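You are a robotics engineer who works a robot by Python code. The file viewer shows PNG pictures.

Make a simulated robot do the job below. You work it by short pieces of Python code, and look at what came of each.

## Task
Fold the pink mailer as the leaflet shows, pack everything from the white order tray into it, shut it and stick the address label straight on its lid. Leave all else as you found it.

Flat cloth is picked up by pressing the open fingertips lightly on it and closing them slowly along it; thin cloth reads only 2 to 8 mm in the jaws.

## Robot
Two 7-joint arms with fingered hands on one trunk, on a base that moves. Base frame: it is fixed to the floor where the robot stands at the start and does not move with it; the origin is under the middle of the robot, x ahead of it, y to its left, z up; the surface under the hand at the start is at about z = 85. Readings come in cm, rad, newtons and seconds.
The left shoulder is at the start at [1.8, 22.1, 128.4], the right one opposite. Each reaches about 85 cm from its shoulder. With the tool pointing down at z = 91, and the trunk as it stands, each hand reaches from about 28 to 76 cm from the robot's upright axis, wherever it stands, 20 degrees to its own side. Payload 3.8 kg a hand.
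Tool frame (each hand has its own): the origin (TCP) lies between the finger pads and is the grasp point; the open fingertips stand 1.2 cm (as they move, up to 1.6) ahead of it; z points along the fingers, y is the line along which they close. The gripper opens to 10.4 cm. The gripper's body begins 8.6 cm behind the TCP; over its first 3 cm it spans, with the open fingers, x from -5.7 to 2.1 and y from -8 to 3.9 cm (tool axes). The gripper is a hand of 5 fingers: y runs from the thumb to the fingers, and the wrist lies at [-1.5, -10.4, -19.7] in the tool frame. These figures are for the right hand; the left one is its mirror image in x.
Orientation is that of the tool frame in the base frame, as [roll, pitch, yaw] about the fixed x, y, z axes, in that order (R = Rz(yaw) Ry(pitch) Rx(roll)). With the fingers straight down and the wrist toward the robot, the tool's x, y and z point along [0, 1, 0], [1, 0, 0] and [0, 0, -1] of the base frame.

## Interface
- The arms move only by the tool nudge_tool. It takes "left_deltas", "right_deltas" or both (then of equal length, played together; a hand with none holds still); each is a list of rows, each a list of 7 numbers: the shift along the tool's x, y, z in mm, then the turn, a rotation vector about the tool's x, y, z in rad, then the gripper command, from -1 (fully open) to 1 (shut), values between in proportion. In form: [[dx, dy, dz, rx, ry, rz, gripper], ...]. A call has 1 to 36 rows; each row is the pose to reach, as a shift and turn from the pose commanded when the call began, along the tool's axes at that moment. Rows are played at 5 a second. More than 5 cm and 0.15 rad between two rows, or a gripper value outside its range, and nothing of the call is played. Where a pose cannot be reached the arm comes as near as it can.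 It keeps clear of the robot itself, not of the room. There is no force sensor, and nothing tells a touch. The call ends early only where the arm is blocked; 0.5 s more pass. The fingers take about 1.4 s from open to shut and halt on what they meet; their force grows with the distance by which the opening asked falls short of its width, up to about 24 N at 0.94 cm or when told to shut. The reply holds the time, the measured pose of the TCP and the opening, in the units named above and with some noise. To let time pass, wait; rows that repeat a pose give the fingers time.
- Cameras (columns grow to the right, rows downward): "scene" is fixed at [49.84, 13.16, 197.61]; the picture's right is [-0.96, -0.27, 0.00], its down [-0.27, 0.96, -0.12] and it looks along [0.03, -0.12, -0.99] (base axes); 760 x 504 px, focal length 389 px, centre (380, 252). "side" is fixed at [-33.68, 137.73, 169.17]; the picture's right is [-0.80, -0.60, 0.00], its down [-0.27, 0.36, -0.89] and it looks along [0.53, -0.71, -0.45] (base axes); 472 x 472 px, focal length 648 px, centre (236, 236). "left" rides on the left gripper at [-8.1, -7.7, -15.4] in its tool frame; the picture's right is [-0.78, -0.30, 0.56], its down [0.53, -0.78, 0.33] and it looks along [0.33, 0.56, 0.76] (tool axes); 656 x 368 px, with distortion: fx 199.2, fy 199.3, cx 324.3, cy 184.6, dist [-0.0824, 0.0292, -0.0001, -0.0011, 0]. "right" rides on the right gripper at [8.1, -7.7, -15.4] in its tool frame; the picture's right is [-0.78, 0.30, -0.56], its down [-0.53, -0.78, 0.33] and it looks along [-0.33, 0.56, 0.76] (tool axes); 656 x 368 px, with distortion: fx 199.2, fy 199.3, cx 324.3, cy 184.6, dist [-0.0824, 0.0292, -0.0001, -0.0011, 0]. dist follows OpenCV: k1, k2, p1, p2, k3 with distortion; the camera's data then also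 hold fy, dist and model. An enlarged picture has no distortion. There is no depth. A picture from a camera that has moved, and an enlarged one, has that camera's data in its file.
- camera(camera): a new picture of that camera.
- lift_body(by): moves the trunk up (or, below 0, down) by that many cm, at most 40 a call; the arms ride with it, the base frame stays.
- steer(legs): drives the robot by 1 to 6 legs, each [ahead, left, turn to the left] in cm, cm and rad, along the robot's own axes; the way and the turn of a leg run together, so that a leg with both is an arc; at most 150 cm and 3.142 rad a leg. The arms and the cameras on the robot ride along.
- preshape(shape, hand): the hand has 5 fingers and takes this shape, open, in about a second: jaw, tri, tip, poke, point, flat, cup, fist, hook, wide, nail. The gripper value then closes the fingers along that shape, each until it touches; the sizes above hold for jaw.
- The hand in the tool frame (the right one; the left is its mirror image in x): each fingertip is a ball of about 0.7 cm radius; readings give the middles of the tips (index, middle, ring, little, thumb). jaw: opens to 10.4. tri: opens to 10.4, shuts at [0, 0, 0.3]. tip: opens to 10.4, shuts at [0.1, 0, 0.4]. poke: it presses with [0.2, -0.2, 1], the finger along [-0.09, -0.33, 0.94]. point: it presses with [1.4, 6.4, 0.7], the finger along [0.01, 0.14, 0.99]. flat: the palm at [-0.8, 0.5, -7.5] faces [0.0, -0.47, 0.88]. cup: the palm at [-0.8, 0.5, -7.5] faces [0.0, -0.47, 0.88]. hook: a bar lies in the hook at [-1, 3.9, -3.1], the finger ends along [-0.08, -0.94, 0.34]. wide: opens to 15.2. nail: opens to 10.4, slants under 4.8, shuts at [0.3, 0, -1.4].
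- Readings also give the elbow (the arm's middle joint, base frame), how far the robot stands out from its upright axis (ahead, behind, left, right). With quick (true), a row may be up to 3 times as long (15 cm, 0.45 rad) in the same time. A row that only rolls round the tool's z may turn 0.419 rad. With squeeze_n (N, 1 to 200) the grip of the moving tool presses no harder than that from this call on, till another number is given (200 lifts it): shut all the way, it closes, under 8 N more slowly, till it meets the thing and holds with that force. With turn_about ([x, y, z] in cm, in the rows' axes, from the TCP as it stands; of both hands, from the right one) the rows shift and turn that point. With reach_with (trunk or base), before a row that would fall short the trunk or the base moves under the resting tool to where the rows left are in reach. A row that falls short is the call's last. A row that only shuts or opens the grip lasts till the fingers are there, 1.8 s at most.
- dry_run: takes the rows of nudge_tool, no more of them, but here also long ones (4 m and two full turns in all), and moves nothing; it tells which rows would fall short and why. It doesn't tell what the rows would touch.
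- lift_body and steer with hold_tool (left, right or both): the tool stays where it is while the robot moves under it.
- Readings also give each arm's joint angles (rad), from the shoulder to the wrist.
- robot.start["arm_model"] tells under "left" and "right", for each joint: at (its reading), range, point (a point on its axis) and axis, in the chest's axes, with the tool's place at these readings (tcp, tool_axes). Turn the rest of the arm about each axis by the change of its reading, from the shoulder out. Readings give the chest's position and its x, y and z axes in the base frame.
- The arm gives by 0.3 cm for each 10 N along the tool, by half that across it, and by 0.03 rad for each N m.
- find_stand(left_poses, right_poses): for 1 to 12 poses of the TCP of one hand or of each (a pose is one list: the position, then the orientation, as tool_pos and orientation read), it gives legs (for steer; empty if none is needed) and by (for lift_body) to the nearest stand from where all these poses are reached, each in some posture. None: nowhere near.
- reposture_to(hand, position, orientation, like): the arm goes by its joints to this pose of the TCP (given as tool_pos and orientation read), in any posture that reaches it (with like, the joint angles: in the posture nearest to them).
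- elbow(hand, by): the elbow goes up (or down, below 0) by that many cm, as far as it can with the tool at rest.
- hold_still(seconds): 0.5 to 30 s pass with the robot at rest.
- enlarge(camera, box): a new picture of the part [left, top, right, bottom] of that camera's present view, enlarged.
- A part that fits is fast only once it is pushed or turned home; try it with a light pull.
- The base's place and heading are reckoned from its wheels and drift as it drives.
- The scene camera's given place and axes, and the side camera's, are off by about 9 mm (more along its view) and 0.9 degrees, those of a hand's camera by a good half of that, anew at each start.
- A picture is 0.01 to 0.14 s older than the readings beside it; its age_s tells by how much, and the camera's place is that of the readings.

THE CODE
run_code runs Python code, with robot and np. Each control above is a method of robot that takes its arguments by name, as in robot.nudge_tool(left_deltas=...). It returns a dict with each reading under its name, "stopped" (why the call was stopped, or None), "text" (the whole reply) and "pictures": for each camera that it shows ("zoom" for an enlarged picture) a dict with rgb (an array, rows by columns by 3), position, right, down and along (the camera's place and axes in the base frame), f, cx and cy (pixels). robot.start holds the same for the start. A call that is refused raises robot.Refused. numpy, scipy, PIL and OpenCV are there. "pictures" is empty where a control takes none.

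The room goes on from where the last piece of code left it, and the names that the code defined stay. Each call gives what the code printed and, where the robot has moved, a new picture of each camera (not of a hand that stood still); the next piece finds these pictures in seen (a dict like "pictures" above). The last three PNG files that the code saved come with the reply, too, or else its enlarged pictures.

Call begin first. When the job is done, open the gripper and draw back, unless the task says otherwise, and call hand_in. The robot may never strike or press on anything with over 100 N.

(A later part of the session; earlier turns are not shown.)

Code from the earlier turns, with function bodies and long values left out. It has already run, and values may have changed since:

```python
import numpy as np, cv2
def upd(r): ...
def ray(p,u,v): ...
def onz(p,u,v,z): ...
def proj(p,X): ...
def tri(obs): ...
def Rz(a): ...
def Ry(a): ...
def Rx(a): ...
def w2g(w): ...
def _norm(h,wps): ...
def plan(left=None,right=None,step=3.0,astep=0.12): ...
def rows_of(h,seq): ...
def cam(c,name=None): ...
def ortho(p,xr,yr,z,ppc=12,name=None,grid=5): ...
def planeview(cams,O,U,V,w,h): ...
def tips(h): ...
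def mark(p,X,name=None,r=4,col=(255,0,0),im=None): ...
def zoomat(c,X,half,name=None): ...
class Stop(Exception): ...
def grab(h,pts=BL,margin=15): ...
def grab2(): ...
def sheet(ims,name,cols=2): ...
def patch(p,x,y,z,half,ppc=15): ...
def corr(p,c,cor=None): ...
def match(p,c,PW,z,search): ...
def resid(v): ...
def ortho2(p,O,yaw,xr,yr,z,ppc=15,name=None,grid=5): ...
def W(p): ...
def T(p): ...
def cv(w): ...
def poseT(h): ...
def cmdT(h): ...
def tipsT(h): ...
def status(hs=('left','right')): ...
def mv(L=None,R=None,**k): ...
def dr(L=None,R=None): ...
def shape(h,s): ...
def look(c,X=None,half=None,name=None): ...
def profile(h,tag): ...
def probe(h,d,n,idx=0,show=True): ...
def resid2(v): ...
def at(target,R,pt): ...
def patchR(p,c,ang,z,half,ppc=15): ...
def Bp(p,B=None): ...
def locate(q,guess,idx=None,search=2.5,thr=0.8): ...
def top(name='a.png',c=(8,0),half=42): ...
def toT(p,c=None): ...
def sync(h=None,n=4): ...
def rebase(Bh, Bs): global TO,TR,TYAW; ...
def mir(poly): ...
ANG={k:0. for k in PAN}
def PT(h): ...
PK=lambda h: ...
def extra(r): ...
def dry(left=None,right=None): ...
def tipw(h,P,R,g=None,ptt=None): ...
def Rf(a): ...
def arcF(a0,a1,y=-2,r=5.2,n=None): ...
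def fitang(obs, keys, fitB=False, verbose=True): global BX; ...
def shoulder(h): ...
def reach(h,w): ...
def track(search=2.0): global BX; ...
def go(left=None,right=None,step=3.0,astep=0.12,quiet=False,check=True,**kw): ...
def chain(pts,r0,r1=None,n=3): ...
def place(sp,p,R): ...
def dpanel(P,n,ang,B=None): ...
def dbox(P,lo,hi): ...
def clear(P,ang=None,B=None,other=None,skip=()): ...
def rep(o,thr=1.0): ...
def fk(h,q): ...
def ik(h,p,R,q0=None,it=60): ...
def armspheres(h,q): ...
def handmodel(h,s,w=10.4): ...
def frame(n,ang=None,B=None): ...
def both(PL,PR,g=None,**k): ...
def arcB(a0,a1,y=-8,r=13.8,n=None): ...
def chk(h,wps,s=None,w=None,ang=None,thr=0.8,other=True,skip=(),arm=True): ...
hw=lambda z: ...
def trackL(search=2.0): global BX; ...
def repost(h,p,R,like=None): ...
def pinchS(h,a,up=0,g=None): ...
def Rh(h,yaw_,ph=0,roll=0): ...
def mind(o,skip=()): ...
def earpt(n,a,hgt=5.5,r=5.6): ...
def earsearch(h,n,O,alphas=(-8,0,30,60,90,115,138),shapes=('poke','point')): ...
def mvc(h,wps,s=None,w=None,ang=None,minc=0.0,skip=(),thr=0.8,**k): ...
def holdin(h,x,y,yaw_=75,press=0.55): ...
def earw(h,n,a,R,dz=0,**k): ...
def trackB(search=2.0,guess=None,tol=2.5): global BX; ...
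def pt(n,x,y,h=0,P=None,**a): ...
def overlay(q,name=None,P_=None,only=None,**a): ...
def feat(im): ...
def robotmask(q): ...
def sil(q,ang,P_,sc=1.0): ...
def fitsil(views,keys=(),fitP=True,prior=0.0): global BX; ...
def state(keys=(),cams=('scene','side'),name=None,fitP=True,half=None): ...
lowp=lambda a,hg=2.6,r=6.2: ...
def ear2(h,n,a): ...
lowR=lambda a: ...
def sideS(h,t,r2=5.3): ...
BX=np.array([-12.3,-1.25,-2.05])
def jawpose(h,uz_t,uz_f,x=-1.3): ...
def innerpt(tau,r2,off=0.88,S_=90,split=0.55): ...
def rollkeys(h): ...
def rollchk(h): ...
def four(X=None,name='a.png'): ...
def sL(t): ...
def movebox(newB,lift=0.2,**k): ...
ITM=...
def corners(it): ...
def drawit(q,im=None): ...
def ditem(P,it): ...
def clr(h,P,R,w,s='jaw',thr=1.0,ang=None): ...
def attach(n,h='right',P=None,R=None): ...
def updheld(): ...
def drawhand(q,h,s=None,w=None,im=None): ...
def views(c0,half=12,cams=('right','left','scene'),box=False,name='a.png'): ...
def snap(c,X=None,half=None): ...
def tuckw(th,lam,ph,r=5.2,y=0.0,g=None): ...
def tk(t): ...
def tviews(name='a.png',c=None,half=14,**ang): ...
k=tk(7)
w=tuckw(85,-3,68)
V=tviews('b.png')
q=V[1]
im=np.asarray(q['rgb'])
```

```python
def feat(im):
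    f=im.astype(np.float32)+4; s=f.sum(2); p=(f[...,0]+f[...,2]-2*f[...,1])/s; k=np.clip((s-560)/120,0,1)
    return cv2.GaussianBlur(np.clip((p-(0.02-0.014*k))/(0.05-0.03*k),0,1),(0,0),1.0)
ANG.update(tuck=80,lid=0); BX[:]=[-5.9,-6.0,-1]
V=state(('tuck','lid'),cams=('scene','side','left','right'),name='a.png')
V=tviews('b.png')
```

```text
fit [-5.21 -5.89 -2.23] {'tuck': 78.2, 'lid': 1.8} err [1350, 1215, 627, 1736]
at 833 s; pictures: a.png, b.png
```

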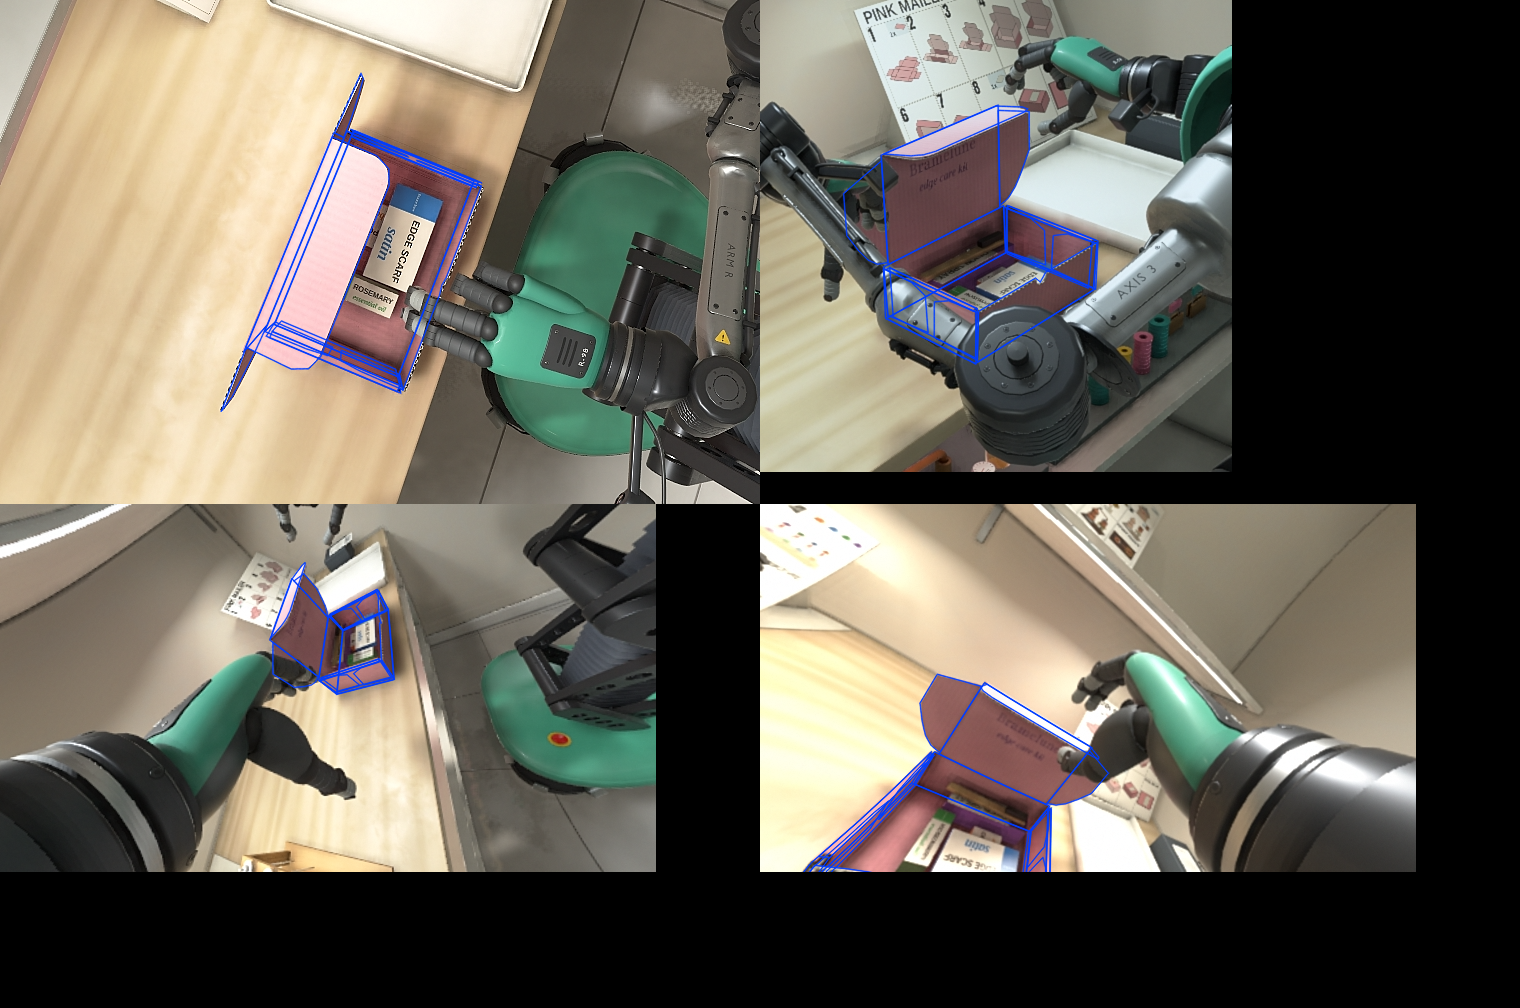

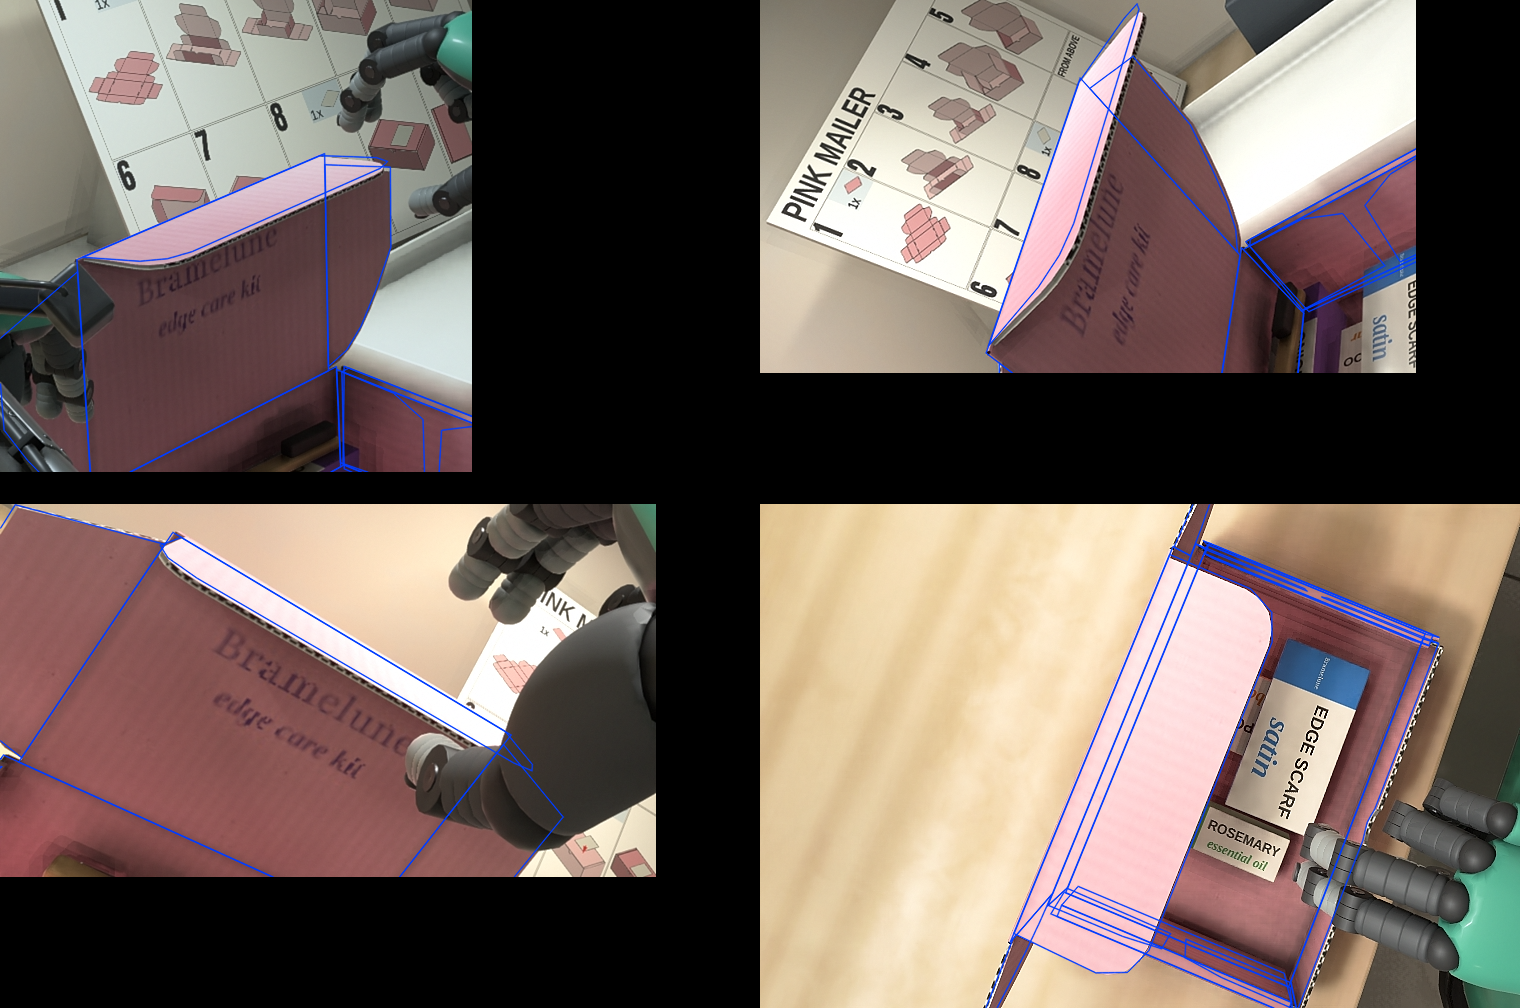

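```python
B_ref=np.array([-6.26,-6.05,0.6])
ITB={n:(Rz(B_ref[2]).T@(np.array(it['c'])-[*B_ref[:2],0]),it['yaw']-B_ref[2]) for n,it in ITM.items()}
def upditems():
    for n,(c,y) in ITB.items(): ITM[n].update(c=list(Bp(c)),yaw=y+BX[2])
upditems(); ANG.update(tuck=79.5)
def Rcup(h,psi,lam=None,tilt=0):
    sg=1 if h=='right' else -1; a=np.radians(psi)
    z=np.array([np.sin(a),sg*np.cos(a),0]); y=np.array([np.cos(a),-sg*np.sin(a),0])
    la=(ANG['lid'] if lam is None else lam)+ANG['B']-90
    return Rz(BX[2])@Ry(-la+tilt)@np.c_[np.cross(y,z),y,z]
def flapw(h,th,psi,lam=None,s=9.5,d=4.9,g=None):
    k='DR' if h=='right' else 'DL'; sy=-1 if h=='right' else 1; lam=ANG['lid'] if lam is None else lam
    R=Rcup(h,psi,lam); return (pt(k,15+s,sy*(10.8+d),0,**{k:th,'lid':lam})-0.35*R[:,2],R,g)
FK=np.array([(0,14),(4,22),(20,35),(45,50),(70,60),(85,64),(97,66)],float)
def fkk(t): return [np.interp(t,np.arange(len(FK)),FK[:,j]) for j in range(2)]
for th,psi in FK:
    wl,wr=flapw('left',th,psi),flapw('right',th,psi)
    Pl,Pr=place(handmodel('left','jaw',0.3),*wl[:2]),place(handmodel('right','jaw',0.3),*wr[:2])
    print(th,psi,wl[0].round(1),wr[0].round(1),reach('left',wl),reach('right',wr),rep(clear(Pl,{'DL':th,'DR':th},other=Pr,skip=('DL',)),3),rep(clear(Pr,{'DL':th,'DR':th},skip=('DR',)),3))
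AP={}
for h in('left','right'):
    w=flapw(h,*FK[0]); pre=(w[0]-3.5*w[1][:,2],w[1],w2g(4)); AP[h]=[pre,w]
midR=(np.array([-9,-24,110]),Rh('right',20,40,-30),w2g(4)); midL=(np.array([-6,17,106]),Rh('left',45,35,-30),w2g(4))
chk('right',[midR,AP['right'][0]],s='jaw',w=4,thr=3); chk('left',[midL,AP['left'][0]],s='jaw',w=4,thr=3)
dr(L=[midL]+AP['left']+[flapw('left',*k) for k in FK[1:]],R=[midR]+AP['right']+[flapw('right',*k) for k in FK[1:]])
```

```text
0.0 14.0 [  3.8   9.8 101.9] [  2.5 -22.2 101.9] [52.1] [50.4] {} {}
4.0 22.0 [  3.4   9.8 101.9] [  2.1 -22.2 101.9] [49.5] [47.9] {} {}
20.0 35.0 [  2.    9.5 102. ] [  0.8 -21.8 102. ] [45.2] [44.1] {} {}
45.0 50.0 [  0.1   8.4 102. ] [ -1.1 -20.5 102. ] [41.8] [41.4] {} {}
70.0 60.0 [ -1.2   6.6 102.1] [ -2.2 -18.7 102.1] [41.] [41.2] {} {}
85.0 64.0 [ -1.5   5.4 102.1] [ -2.4 -17.4 102.1] [41.3] [41.8] {} {}
97.0 66.0 [ -1.5   4.3 102.1] [ -2.3 -16.4 102.1] [41.8] [42.5] {} {}
right 23 steps; reach 26.9 50.3 {'DR': (1.32, -5, 19)}
left 21 steps; reach 45.4 53.0 {'rack': (0.09, -50, 14), 'DL': (1.87, -5, 18)}
15 rows: ['every row is in reach']
at 836 s; pictures: scene, side
```

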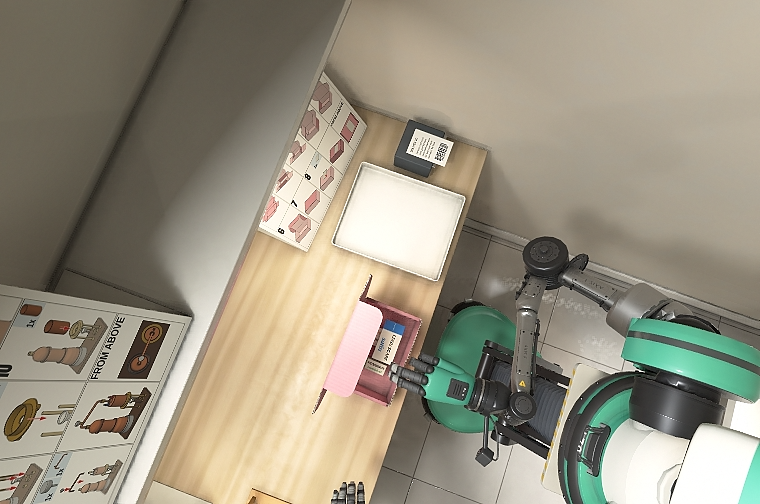

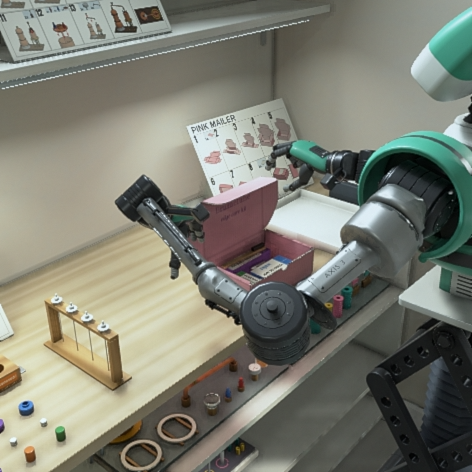

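```python
wl=[(np.array([-9,14,108]),Rh('left',40,30,-15),w2g(4)),(np.array([-5,14,105]),Rcup('left',45)),(AP['left'][0][0]+[-1.5,1,0.5],Rcup('left',28)),AP['left'][0]]
wr=[(np.array([-6,-18,114]),Rh('right',0,55,-20),w2g(4)),(np.array([-5,-26,107]),Rcup('right',45)),(AP['right'][0][0]+[-1.5,-1,0.5],Rcup('right',28)),AP['right'][0]]
chk('left',wl,s='jaw',w=4,thr=4); chk('right',wr,s='jaw',w=4,thr=4)
dr(L=wl+[flapw('left',*k) for k in FK],R=wr+[flapw('right',*k) for k in FK])
```

```text
left 30 steps; reach 36.8 52.3 {'DL': (2.18, -4, 29)}
right 28 steps; reach 28.6 50.3 {'DR': (2.22, -4, 27)}
17 rows: ['every row is in reach']
at 838 s; pictures: scene, side
```

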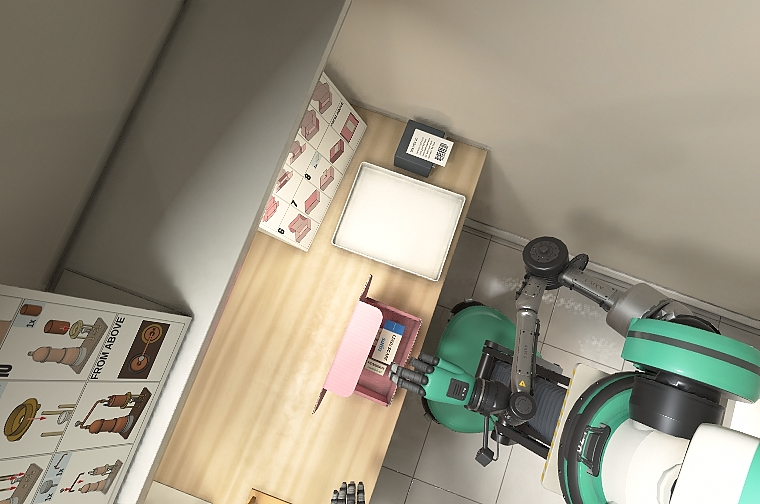

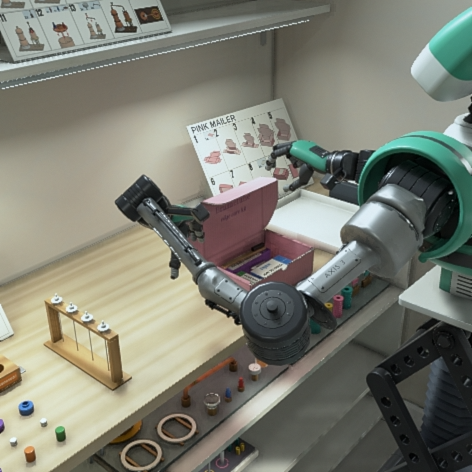

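```python
shape('left','tri')
mv(R=wr[:2],step=2.5)
mv(L=wl[:2],step=2.5)
mv(L=wl[2:],R=wr[2:],step=2)
def fviews(name='a.png',c=None,**ang):
    c=Bp([5,0,100]) if c is None else c
    V=[look('scene',c,30),look('side',c,22),look('left'),look('right')]
    sheet([overlay(q,**ang) for q in V],name); return V
V=fviews()
```

```text
right T [ -5.15 -25.95 106.96] err [-0.15  0.05 -0.04] aerr 0.008 w 4.04 elb [-55. -49. 108.] q [-0.12  0.83 -0.35  2.13 -0.76 -0.51  3.03]
left T [ -5.06  14.07 104.66] err [-0.06  0.07 -0.34] aerr 0.004 w 4.02 elb [-59.  19. 100.] q [-0.26  0.1   0.13  2.07  0.87 -0.34  0.87]
left T [  3.27  13.29 101.66] err [ 0.21  0.05 -0.27] aerr 0.006 w 4.02 elb [-44.  28. 103.] q [ 0.27  0.45 -0.06  1.33  1.98 -0.75  0.06]
right T [  1.48 -25.55 101.96] err [-0.07  0.05  0.03] aerr 0.005 w 4.04 elb [-45. -48. 109.] q [ 0.35  0.8  -0.57  1.45 -0.33  0.39  2.73]
at 851 s; pictures: scene, right, left, side, a.png
```

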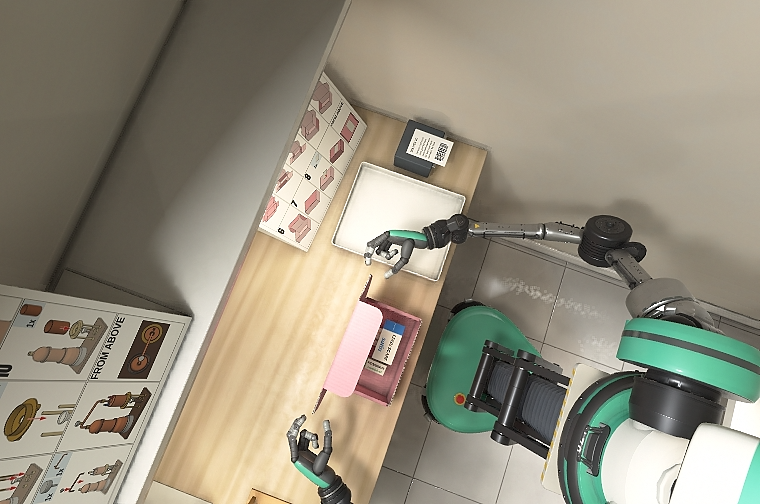

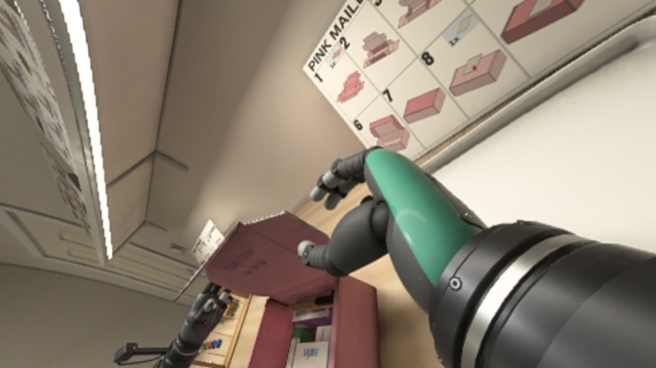

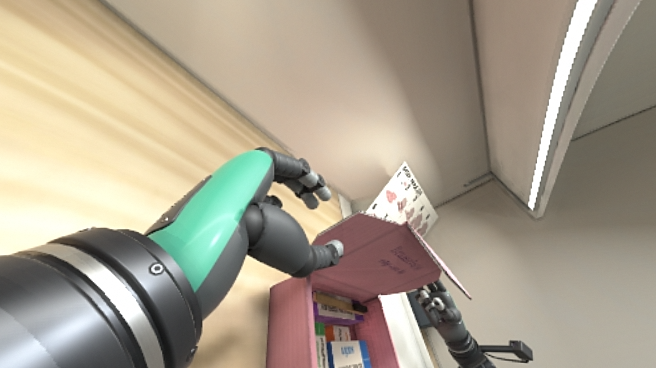

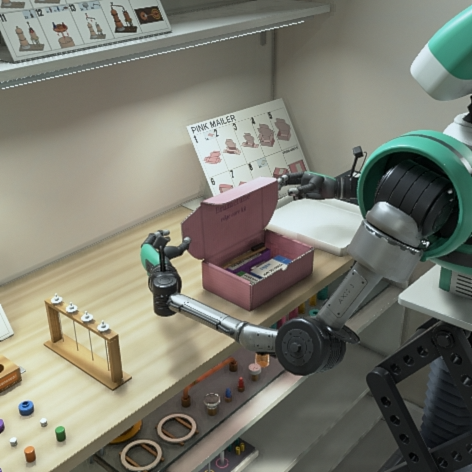

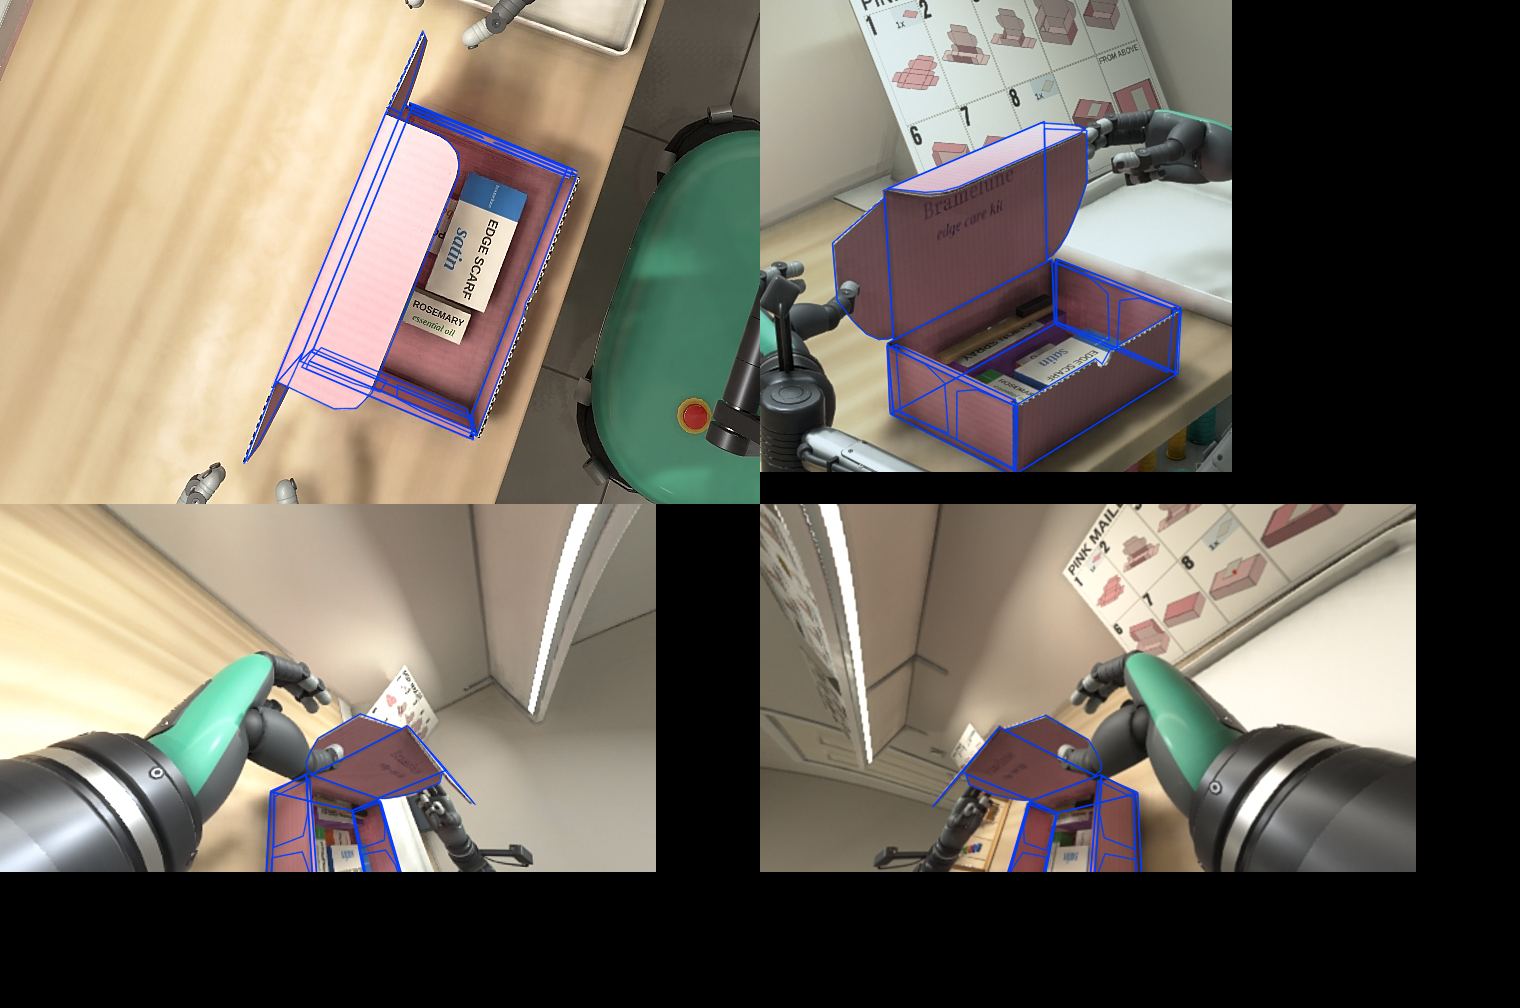

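```python
mv(R=[wr[2],wr[1],wr[0]],step=2.5)
mvc('right',[(np.array([-6,-24,113]),Rh('right',5,10)),(np.array([-10,-36,108]),Rh('right',65,10))],s='jaw',w=4,step=2.5,thr=3)
mvc('right',[(np.array([-9,-27,108]),Rh('right',40,30,-15)),wr[1]],s='jaw',w=4,step=2.5,thr=3)
mvc('right',wr[2:],s='jaw',w=4,step=2,thr=3)
dr(L=[flapw('left',*k) for k in FK],R=[flapw('right',*k) for k in FK])
```

```text
right T [ -6.1  -18.05 113.86] err [-0.1  -0.05 -0.14] aerr 0.006 w 4.04 elb [-47. -51. 111.] q [ 0.29  0.94 -0.65  2.34 -0.52 -0.74  1.52]
right 20 steps; reach 29.0 44.4 {}
right T [-10.03 -36.05 107.98] err [-0.03 -0.05 -0.02] aerr 0.010 w 4.04 elb [-47. -56. 122.] q [ 0.62  1.28 -0.51  1.75  1.97 -1.15 -0.89]
right 23 steps; reach 35.2 43.3 {}
right T [ -5.09 -25.96 106.94] err [-0.09  0.04 -0.06] aerr 0.003 w 4.04 elb [-56. -45. 104.] q [-0.18  0.65 -0.22  2.13  2.52  0.41 -0.4 ]
right 7 steps; reach 37.8 50.5 {'DR': (2.22, -4, 6)}
right T [  1.54 -25.61 101.89] err [-0.01 -0.01 -0.04] aerr 0.008 w 4.04 elb [-47. -46. 106.] q [ 0.26  0.66 -0.34  1.45  2.37 -0.47 -0.11]
7 rows: ['every row is in reach']
at 865 s; pictures: scene, side
```

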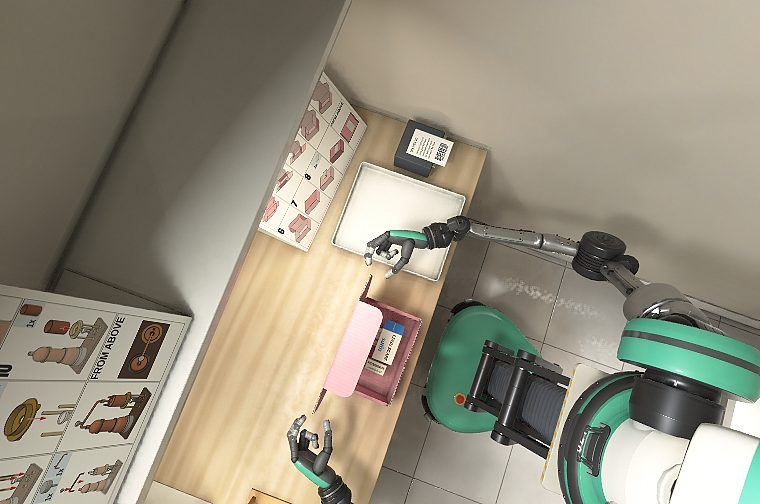

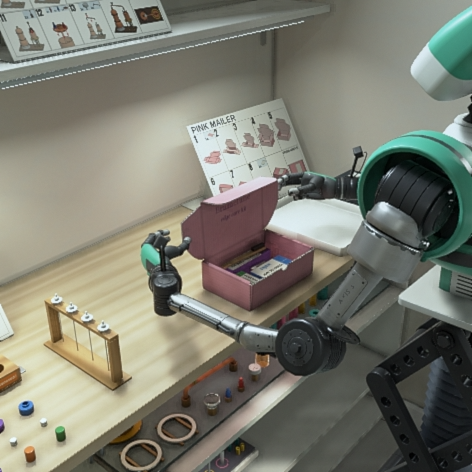

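```python
mv(L=[AP['left'][1]],R=[AP['right'][1]],step=1.0)
a,b=AP['left'][1],AP['right'][1]
mv(L=[(a[0],a[1],w2g(1.5)),(a[0],a[1],1.0)],R=[(b[0],b[1],w2g(1.5)),(b[0],b[1],1.0)],squeeze_n=18)
upd(robot.hold_still(seconds=0.6))
V=fviews('b.png')
# first a small pull toward the robot, so that both creases start the right way
def both(ts,lam=None,**k):
    mv(L=[flapw('left',*fkk(t),lam=lam) for t in ts],R=[flapw('right',*fkk(t),lam=lam) for t in ts],step=0.4,astep=0.05,**k)
both([0.5,1],lam=4,squeeze_n=18)
both([1.5,2],lam=3,squeeze_n=18)
both([2.25,2.5,2.75,3],squeeze_n=18)
V=fviews(DL=45,DR=45)
```

```text
left T [  3.92   9.81 101.71] err [ 0.15 -0.   -0.19] aerr 0.006 w 4.02 elb [-43.  27. 103.] q [ 0.29  0.42 -0.14  1.35  1.96 -0.67  0.07]
right T [  2.52 -22.33 101.83] err [-0.01 -0.09 -0.07] aerr 0.002 w 4.04 elb [-45. -44. 105.] q [ 0.3   0.61 -0.41  1.45  2.33 -0.41 -0.09]
left T [  3.8    9.64 101.73] err [ 0.03 -0.18 -0.17] aerr 0.006 w 0.18 elb [-44.  27. 103.] q [ 0.29  0.42 -0.14  1.36  1.95 -0.67  0.07]
right T [  2.35 -22.13 101.83] err [-0.18  0.11 -0.07] aerr 0.007 w 0.0 elb [-45. -44. 105.] q [ 0.3   0.61 -0.41  1.46  2.33 -0.41 -0.09]
left T [  2.96   9.86 101.75] err [-0.07  0.05 -0.15] aerr 0.003 w 0.0 elb [-46.  26. 102.] q [ 0.18  0.38 -0.11  1.49  1.91 -0.5   0.07]
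right T [  1.57 -22.16 101.94] err [-0.21  0.02  0.04] aerr 0.007 w 0.0 elb [-48. -43. 104.] q [ 0.18  0.57 -0.34  1.58  2.3  -0.24 -0.15]
left T [  1.84   9.64 101.9 ] err [ 0.06  0.1  -0.02] aerr 0.003 w 0.0 elb [-48.  33. 105.] q [ 0.13  0.66 -0.43  1.7   1.69  0.1   0.52]
right T [  0.45 -21.88 101.94] err [-0.1  -0.07  0.02] aerr 0.011 w 0.0 elb [-50. -43. 103.] q [ 0.07  0.56 -0.38  1.76  2.26  0.12 -0.14]
left T [  0.08   8.65 101.71] err [ 0.01  0.24 -0.31] aerr 0.006 w 0.0 elb [-48.  34. 106.] q [ 0.17  0.73 -0.67  1.87  2.18  0.62  0.08]
right T [ -1.2  -20.79 101.96] err [-0.15 -0.24 -0.06] aerr 0.008 w 0.0 elb [-53. -39. 101.] q [-0.02  0.41 -0.41  1.9   2.2   0.48 -0.29]
at 875 s; pictures: scene, right, left, side, b.png, a.png
```

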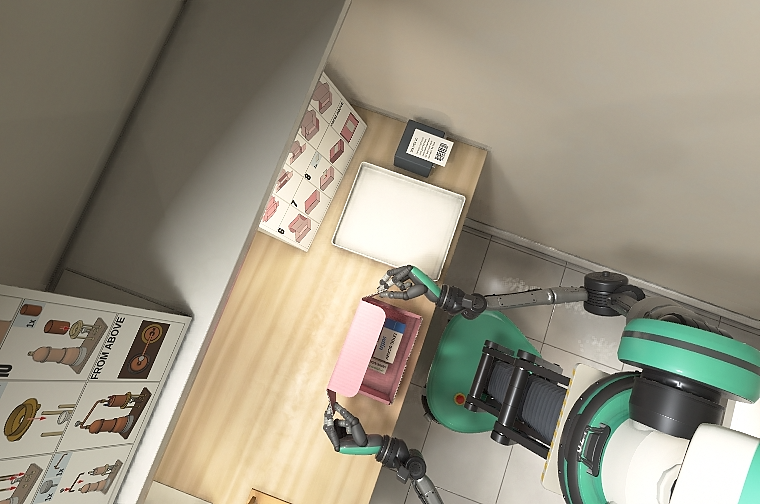

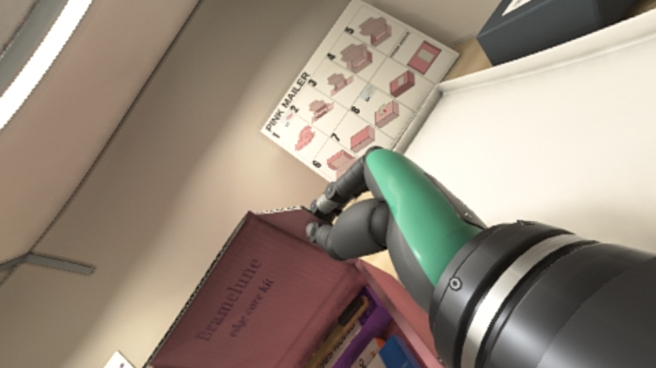

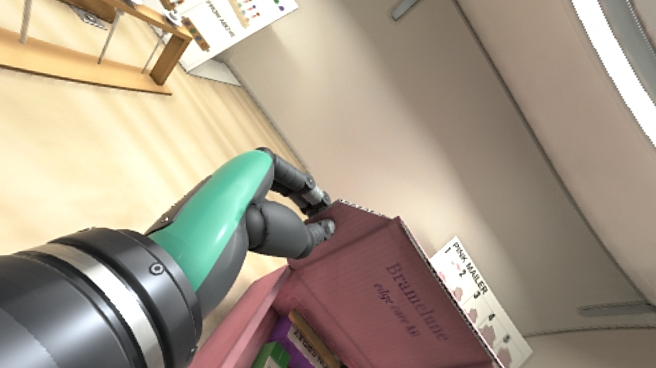

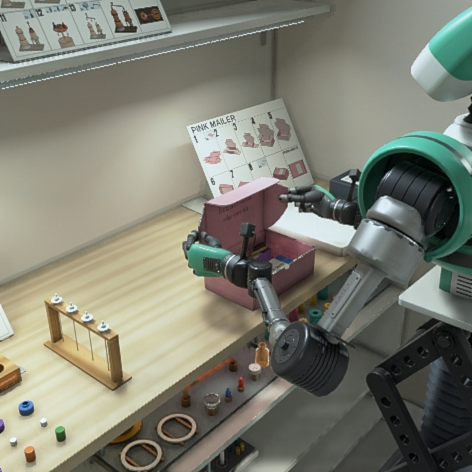

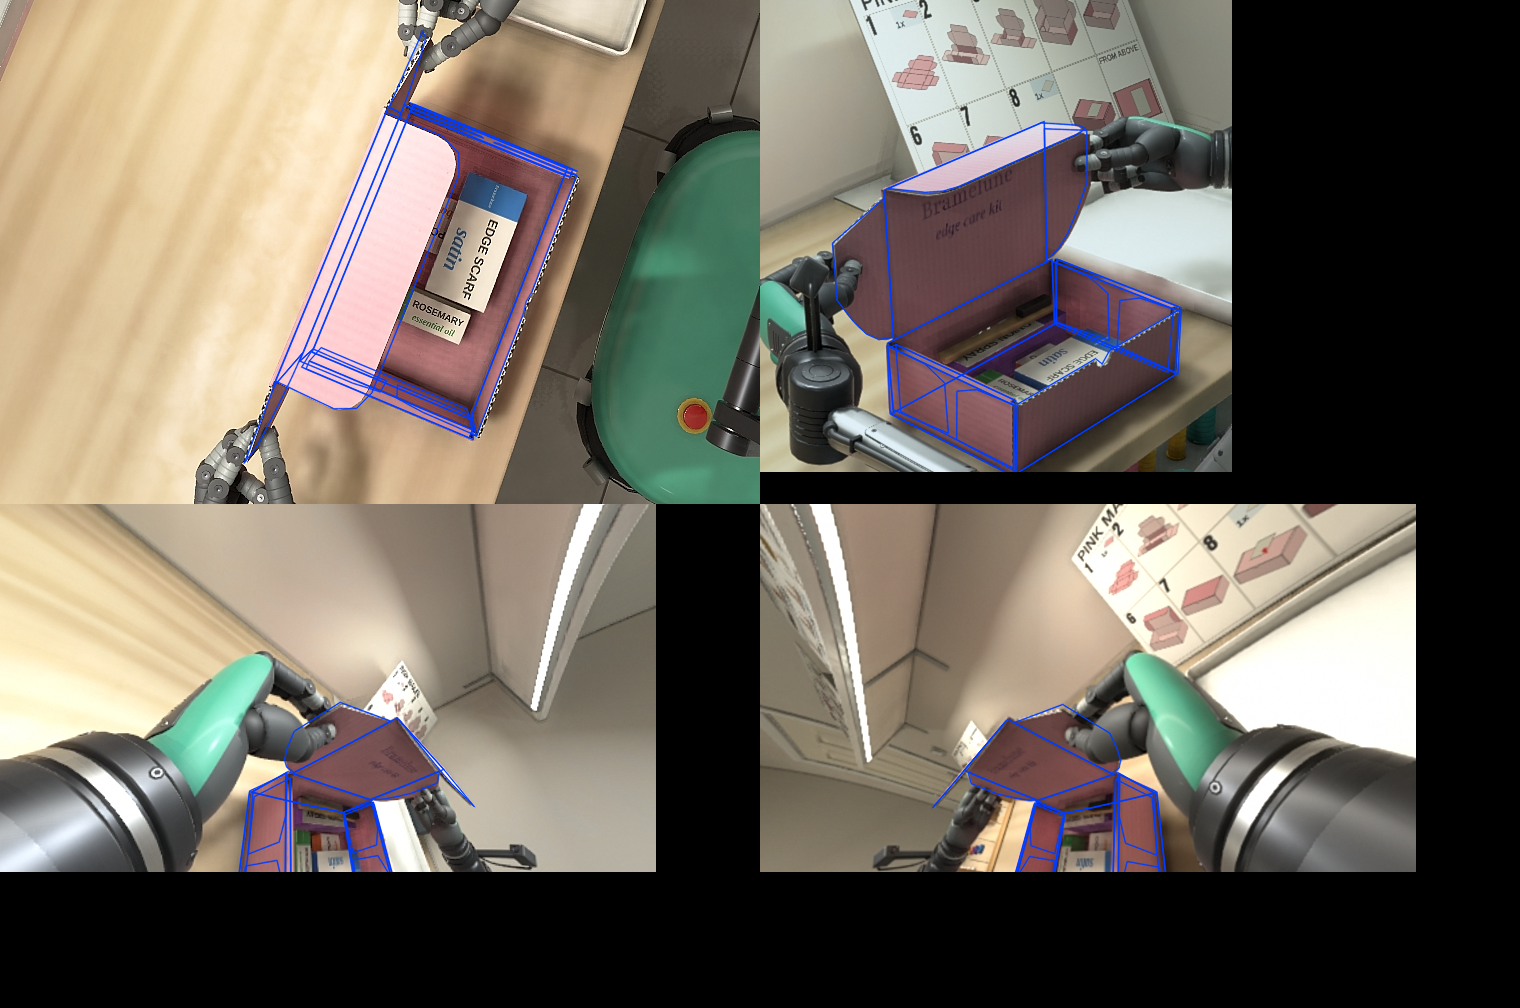

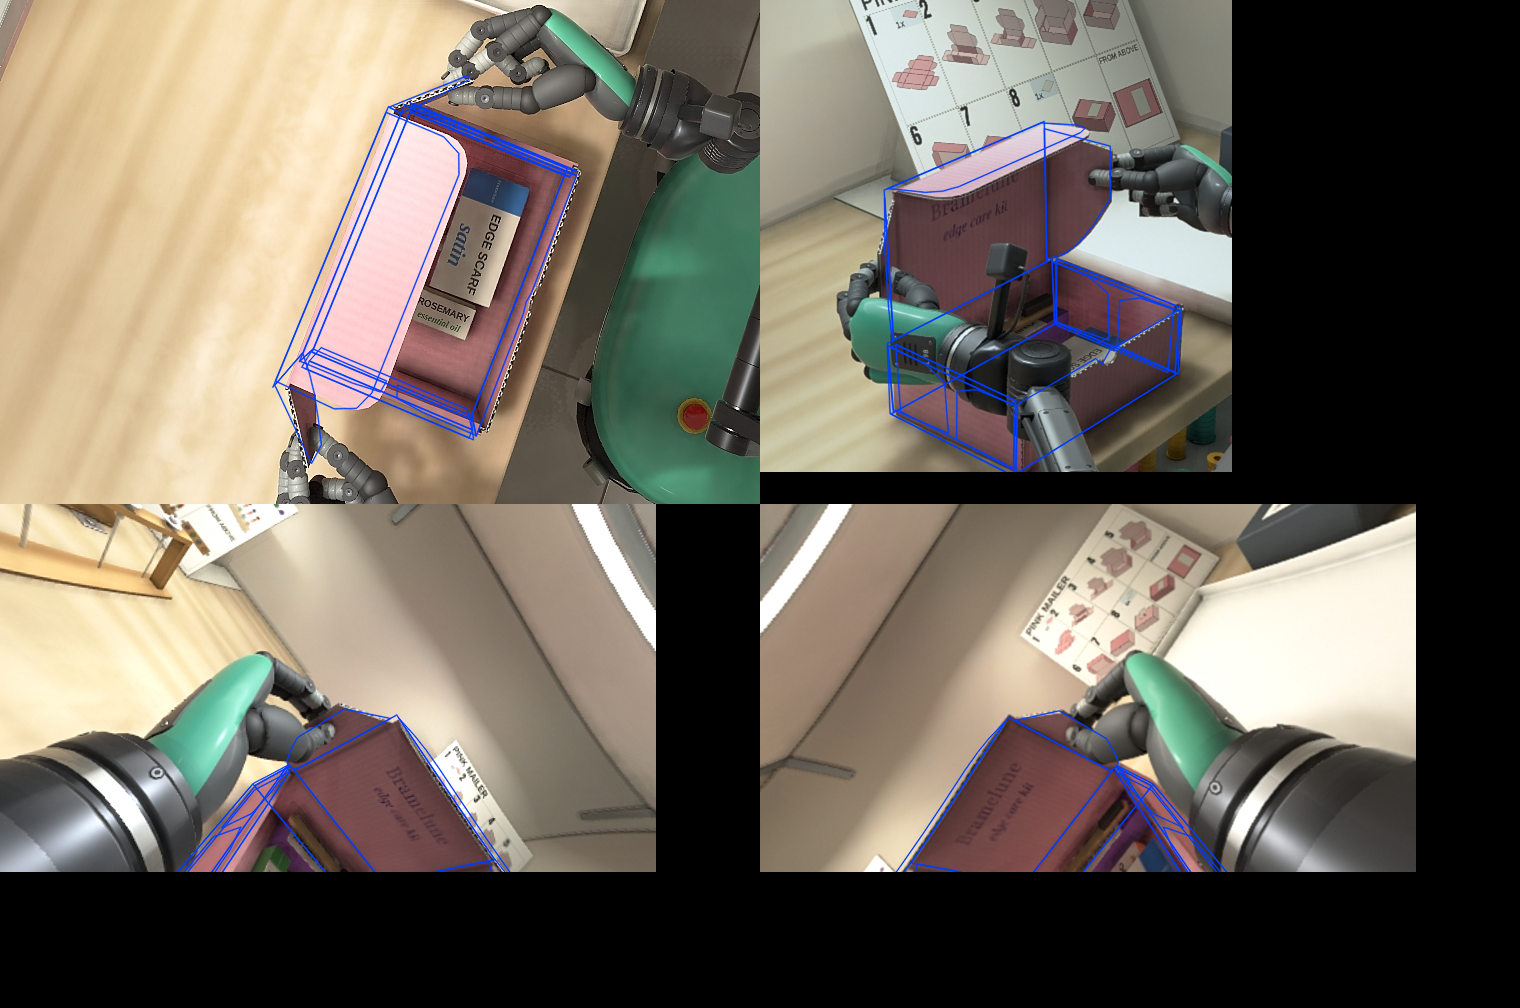

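```python
both(np.arange(3.25,5.01,0.25),squeeze_n=16)
both(np.arange(5.25,6.01,0.25),squeeze_n=12)
V=fviews('b.png',DL=97,DR=97)
both([5.5,5,4.5,4,3.7],squeeze_n=12)
a,b=cmdT('left'),cmdT('right')
mv(L=[(a[0],a[1],w2g(1.5)),(a[0],a[1],w2g(4.5))],R=[(b[0],b[1],w2g(1.5)),(b[0],b[1],w2g(4.5))],squeeze_n=200,quiet=True)
mv(L=[(a[0]-4.5*a[1][:,2],a[1])],R=[(b[0]-4.5*b[1][:,2],b[1])],step=1.2)
ANG.update(DL=60,DR=60)
V=state(('DL','DR','lid','tuck'),cams=('scene','side','left','right')); upditems()
V=fviews()
```

```text
left T [ -1.62   5.44 101.92] err [-0.11  0.08 -0.14] aerr 0.008 w 0.01 elb [-48.  28. 102.] q [ 0.15  0.51 -0.73  1.89  2.11  0.96 -0.1 ]
right T [ -2.63 -17.71 102.05] err [-0.24 -0.32 -0.01] aerr 0.006 w 0.0 elb [-53. -33.  99.] q [-0.02  0.21 -0.53  1.87  1.92  0.81 -0.25]
left T [ -1.65   4.64 101.96] err [-0.11  0.32 -0.1 ] aerr 0.012 w 0.09 elb [-47.  26. 102.] q [ 0.16  0.45 -0.75  1.87  2.07  1.01 -0.11]
right T [ -2.53 -16.82 102.06] err [-0.19 -0.47 -0.  ] aerr 0.011 w 0.0 elb [-52. -33.  99.] q [ 0.02  0.2  -0.59  1.84  1.9   0.9  -0.23]
left T [ -0.92   7.22 101.76] err [-0.04  0.01 -0.29] aerr 0.006 w 0.13 elb [-48.  31. 104.] q [ 0.15  0.63 -0.69  1.9   2.17  0.79 -0.03]
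right T [ -2.15 -19.36 102.05] err [-0.24 -0.08  0.  ] aerr 0.005 w 0.01 elb [-52. -38. 100.] q [ 0.01  0.38 -0.53  1.91  2.07  0.71 -0.21]
left T [ -4.55   9.76 101.98] err [ 0.   -0.04 -0.18] aerr 0.005 w 4.41 elb [-51.  35. 106.] q [ 0.03  0.76 -0.66  2.02  2.14  0.83  0.05]
right T [ -5.84 -21.55 102.09] err [-0.07  0.03 -0.07] aerr 0.005 w 4.36 elb [-56. -41. 102.] q [-0.13  0.48 -0.48  2.04  2.05  0.71 -0.17]
fit [-5.37 -5.85 -2.59] {'DL': 60.4, 'DR': 62.5, 'lid': 1.6, 'tuck': 83.5} err [1635, 2229, 296, 312]
at 885 s; pictures: scene, right, left, side, b.png, a.png
```

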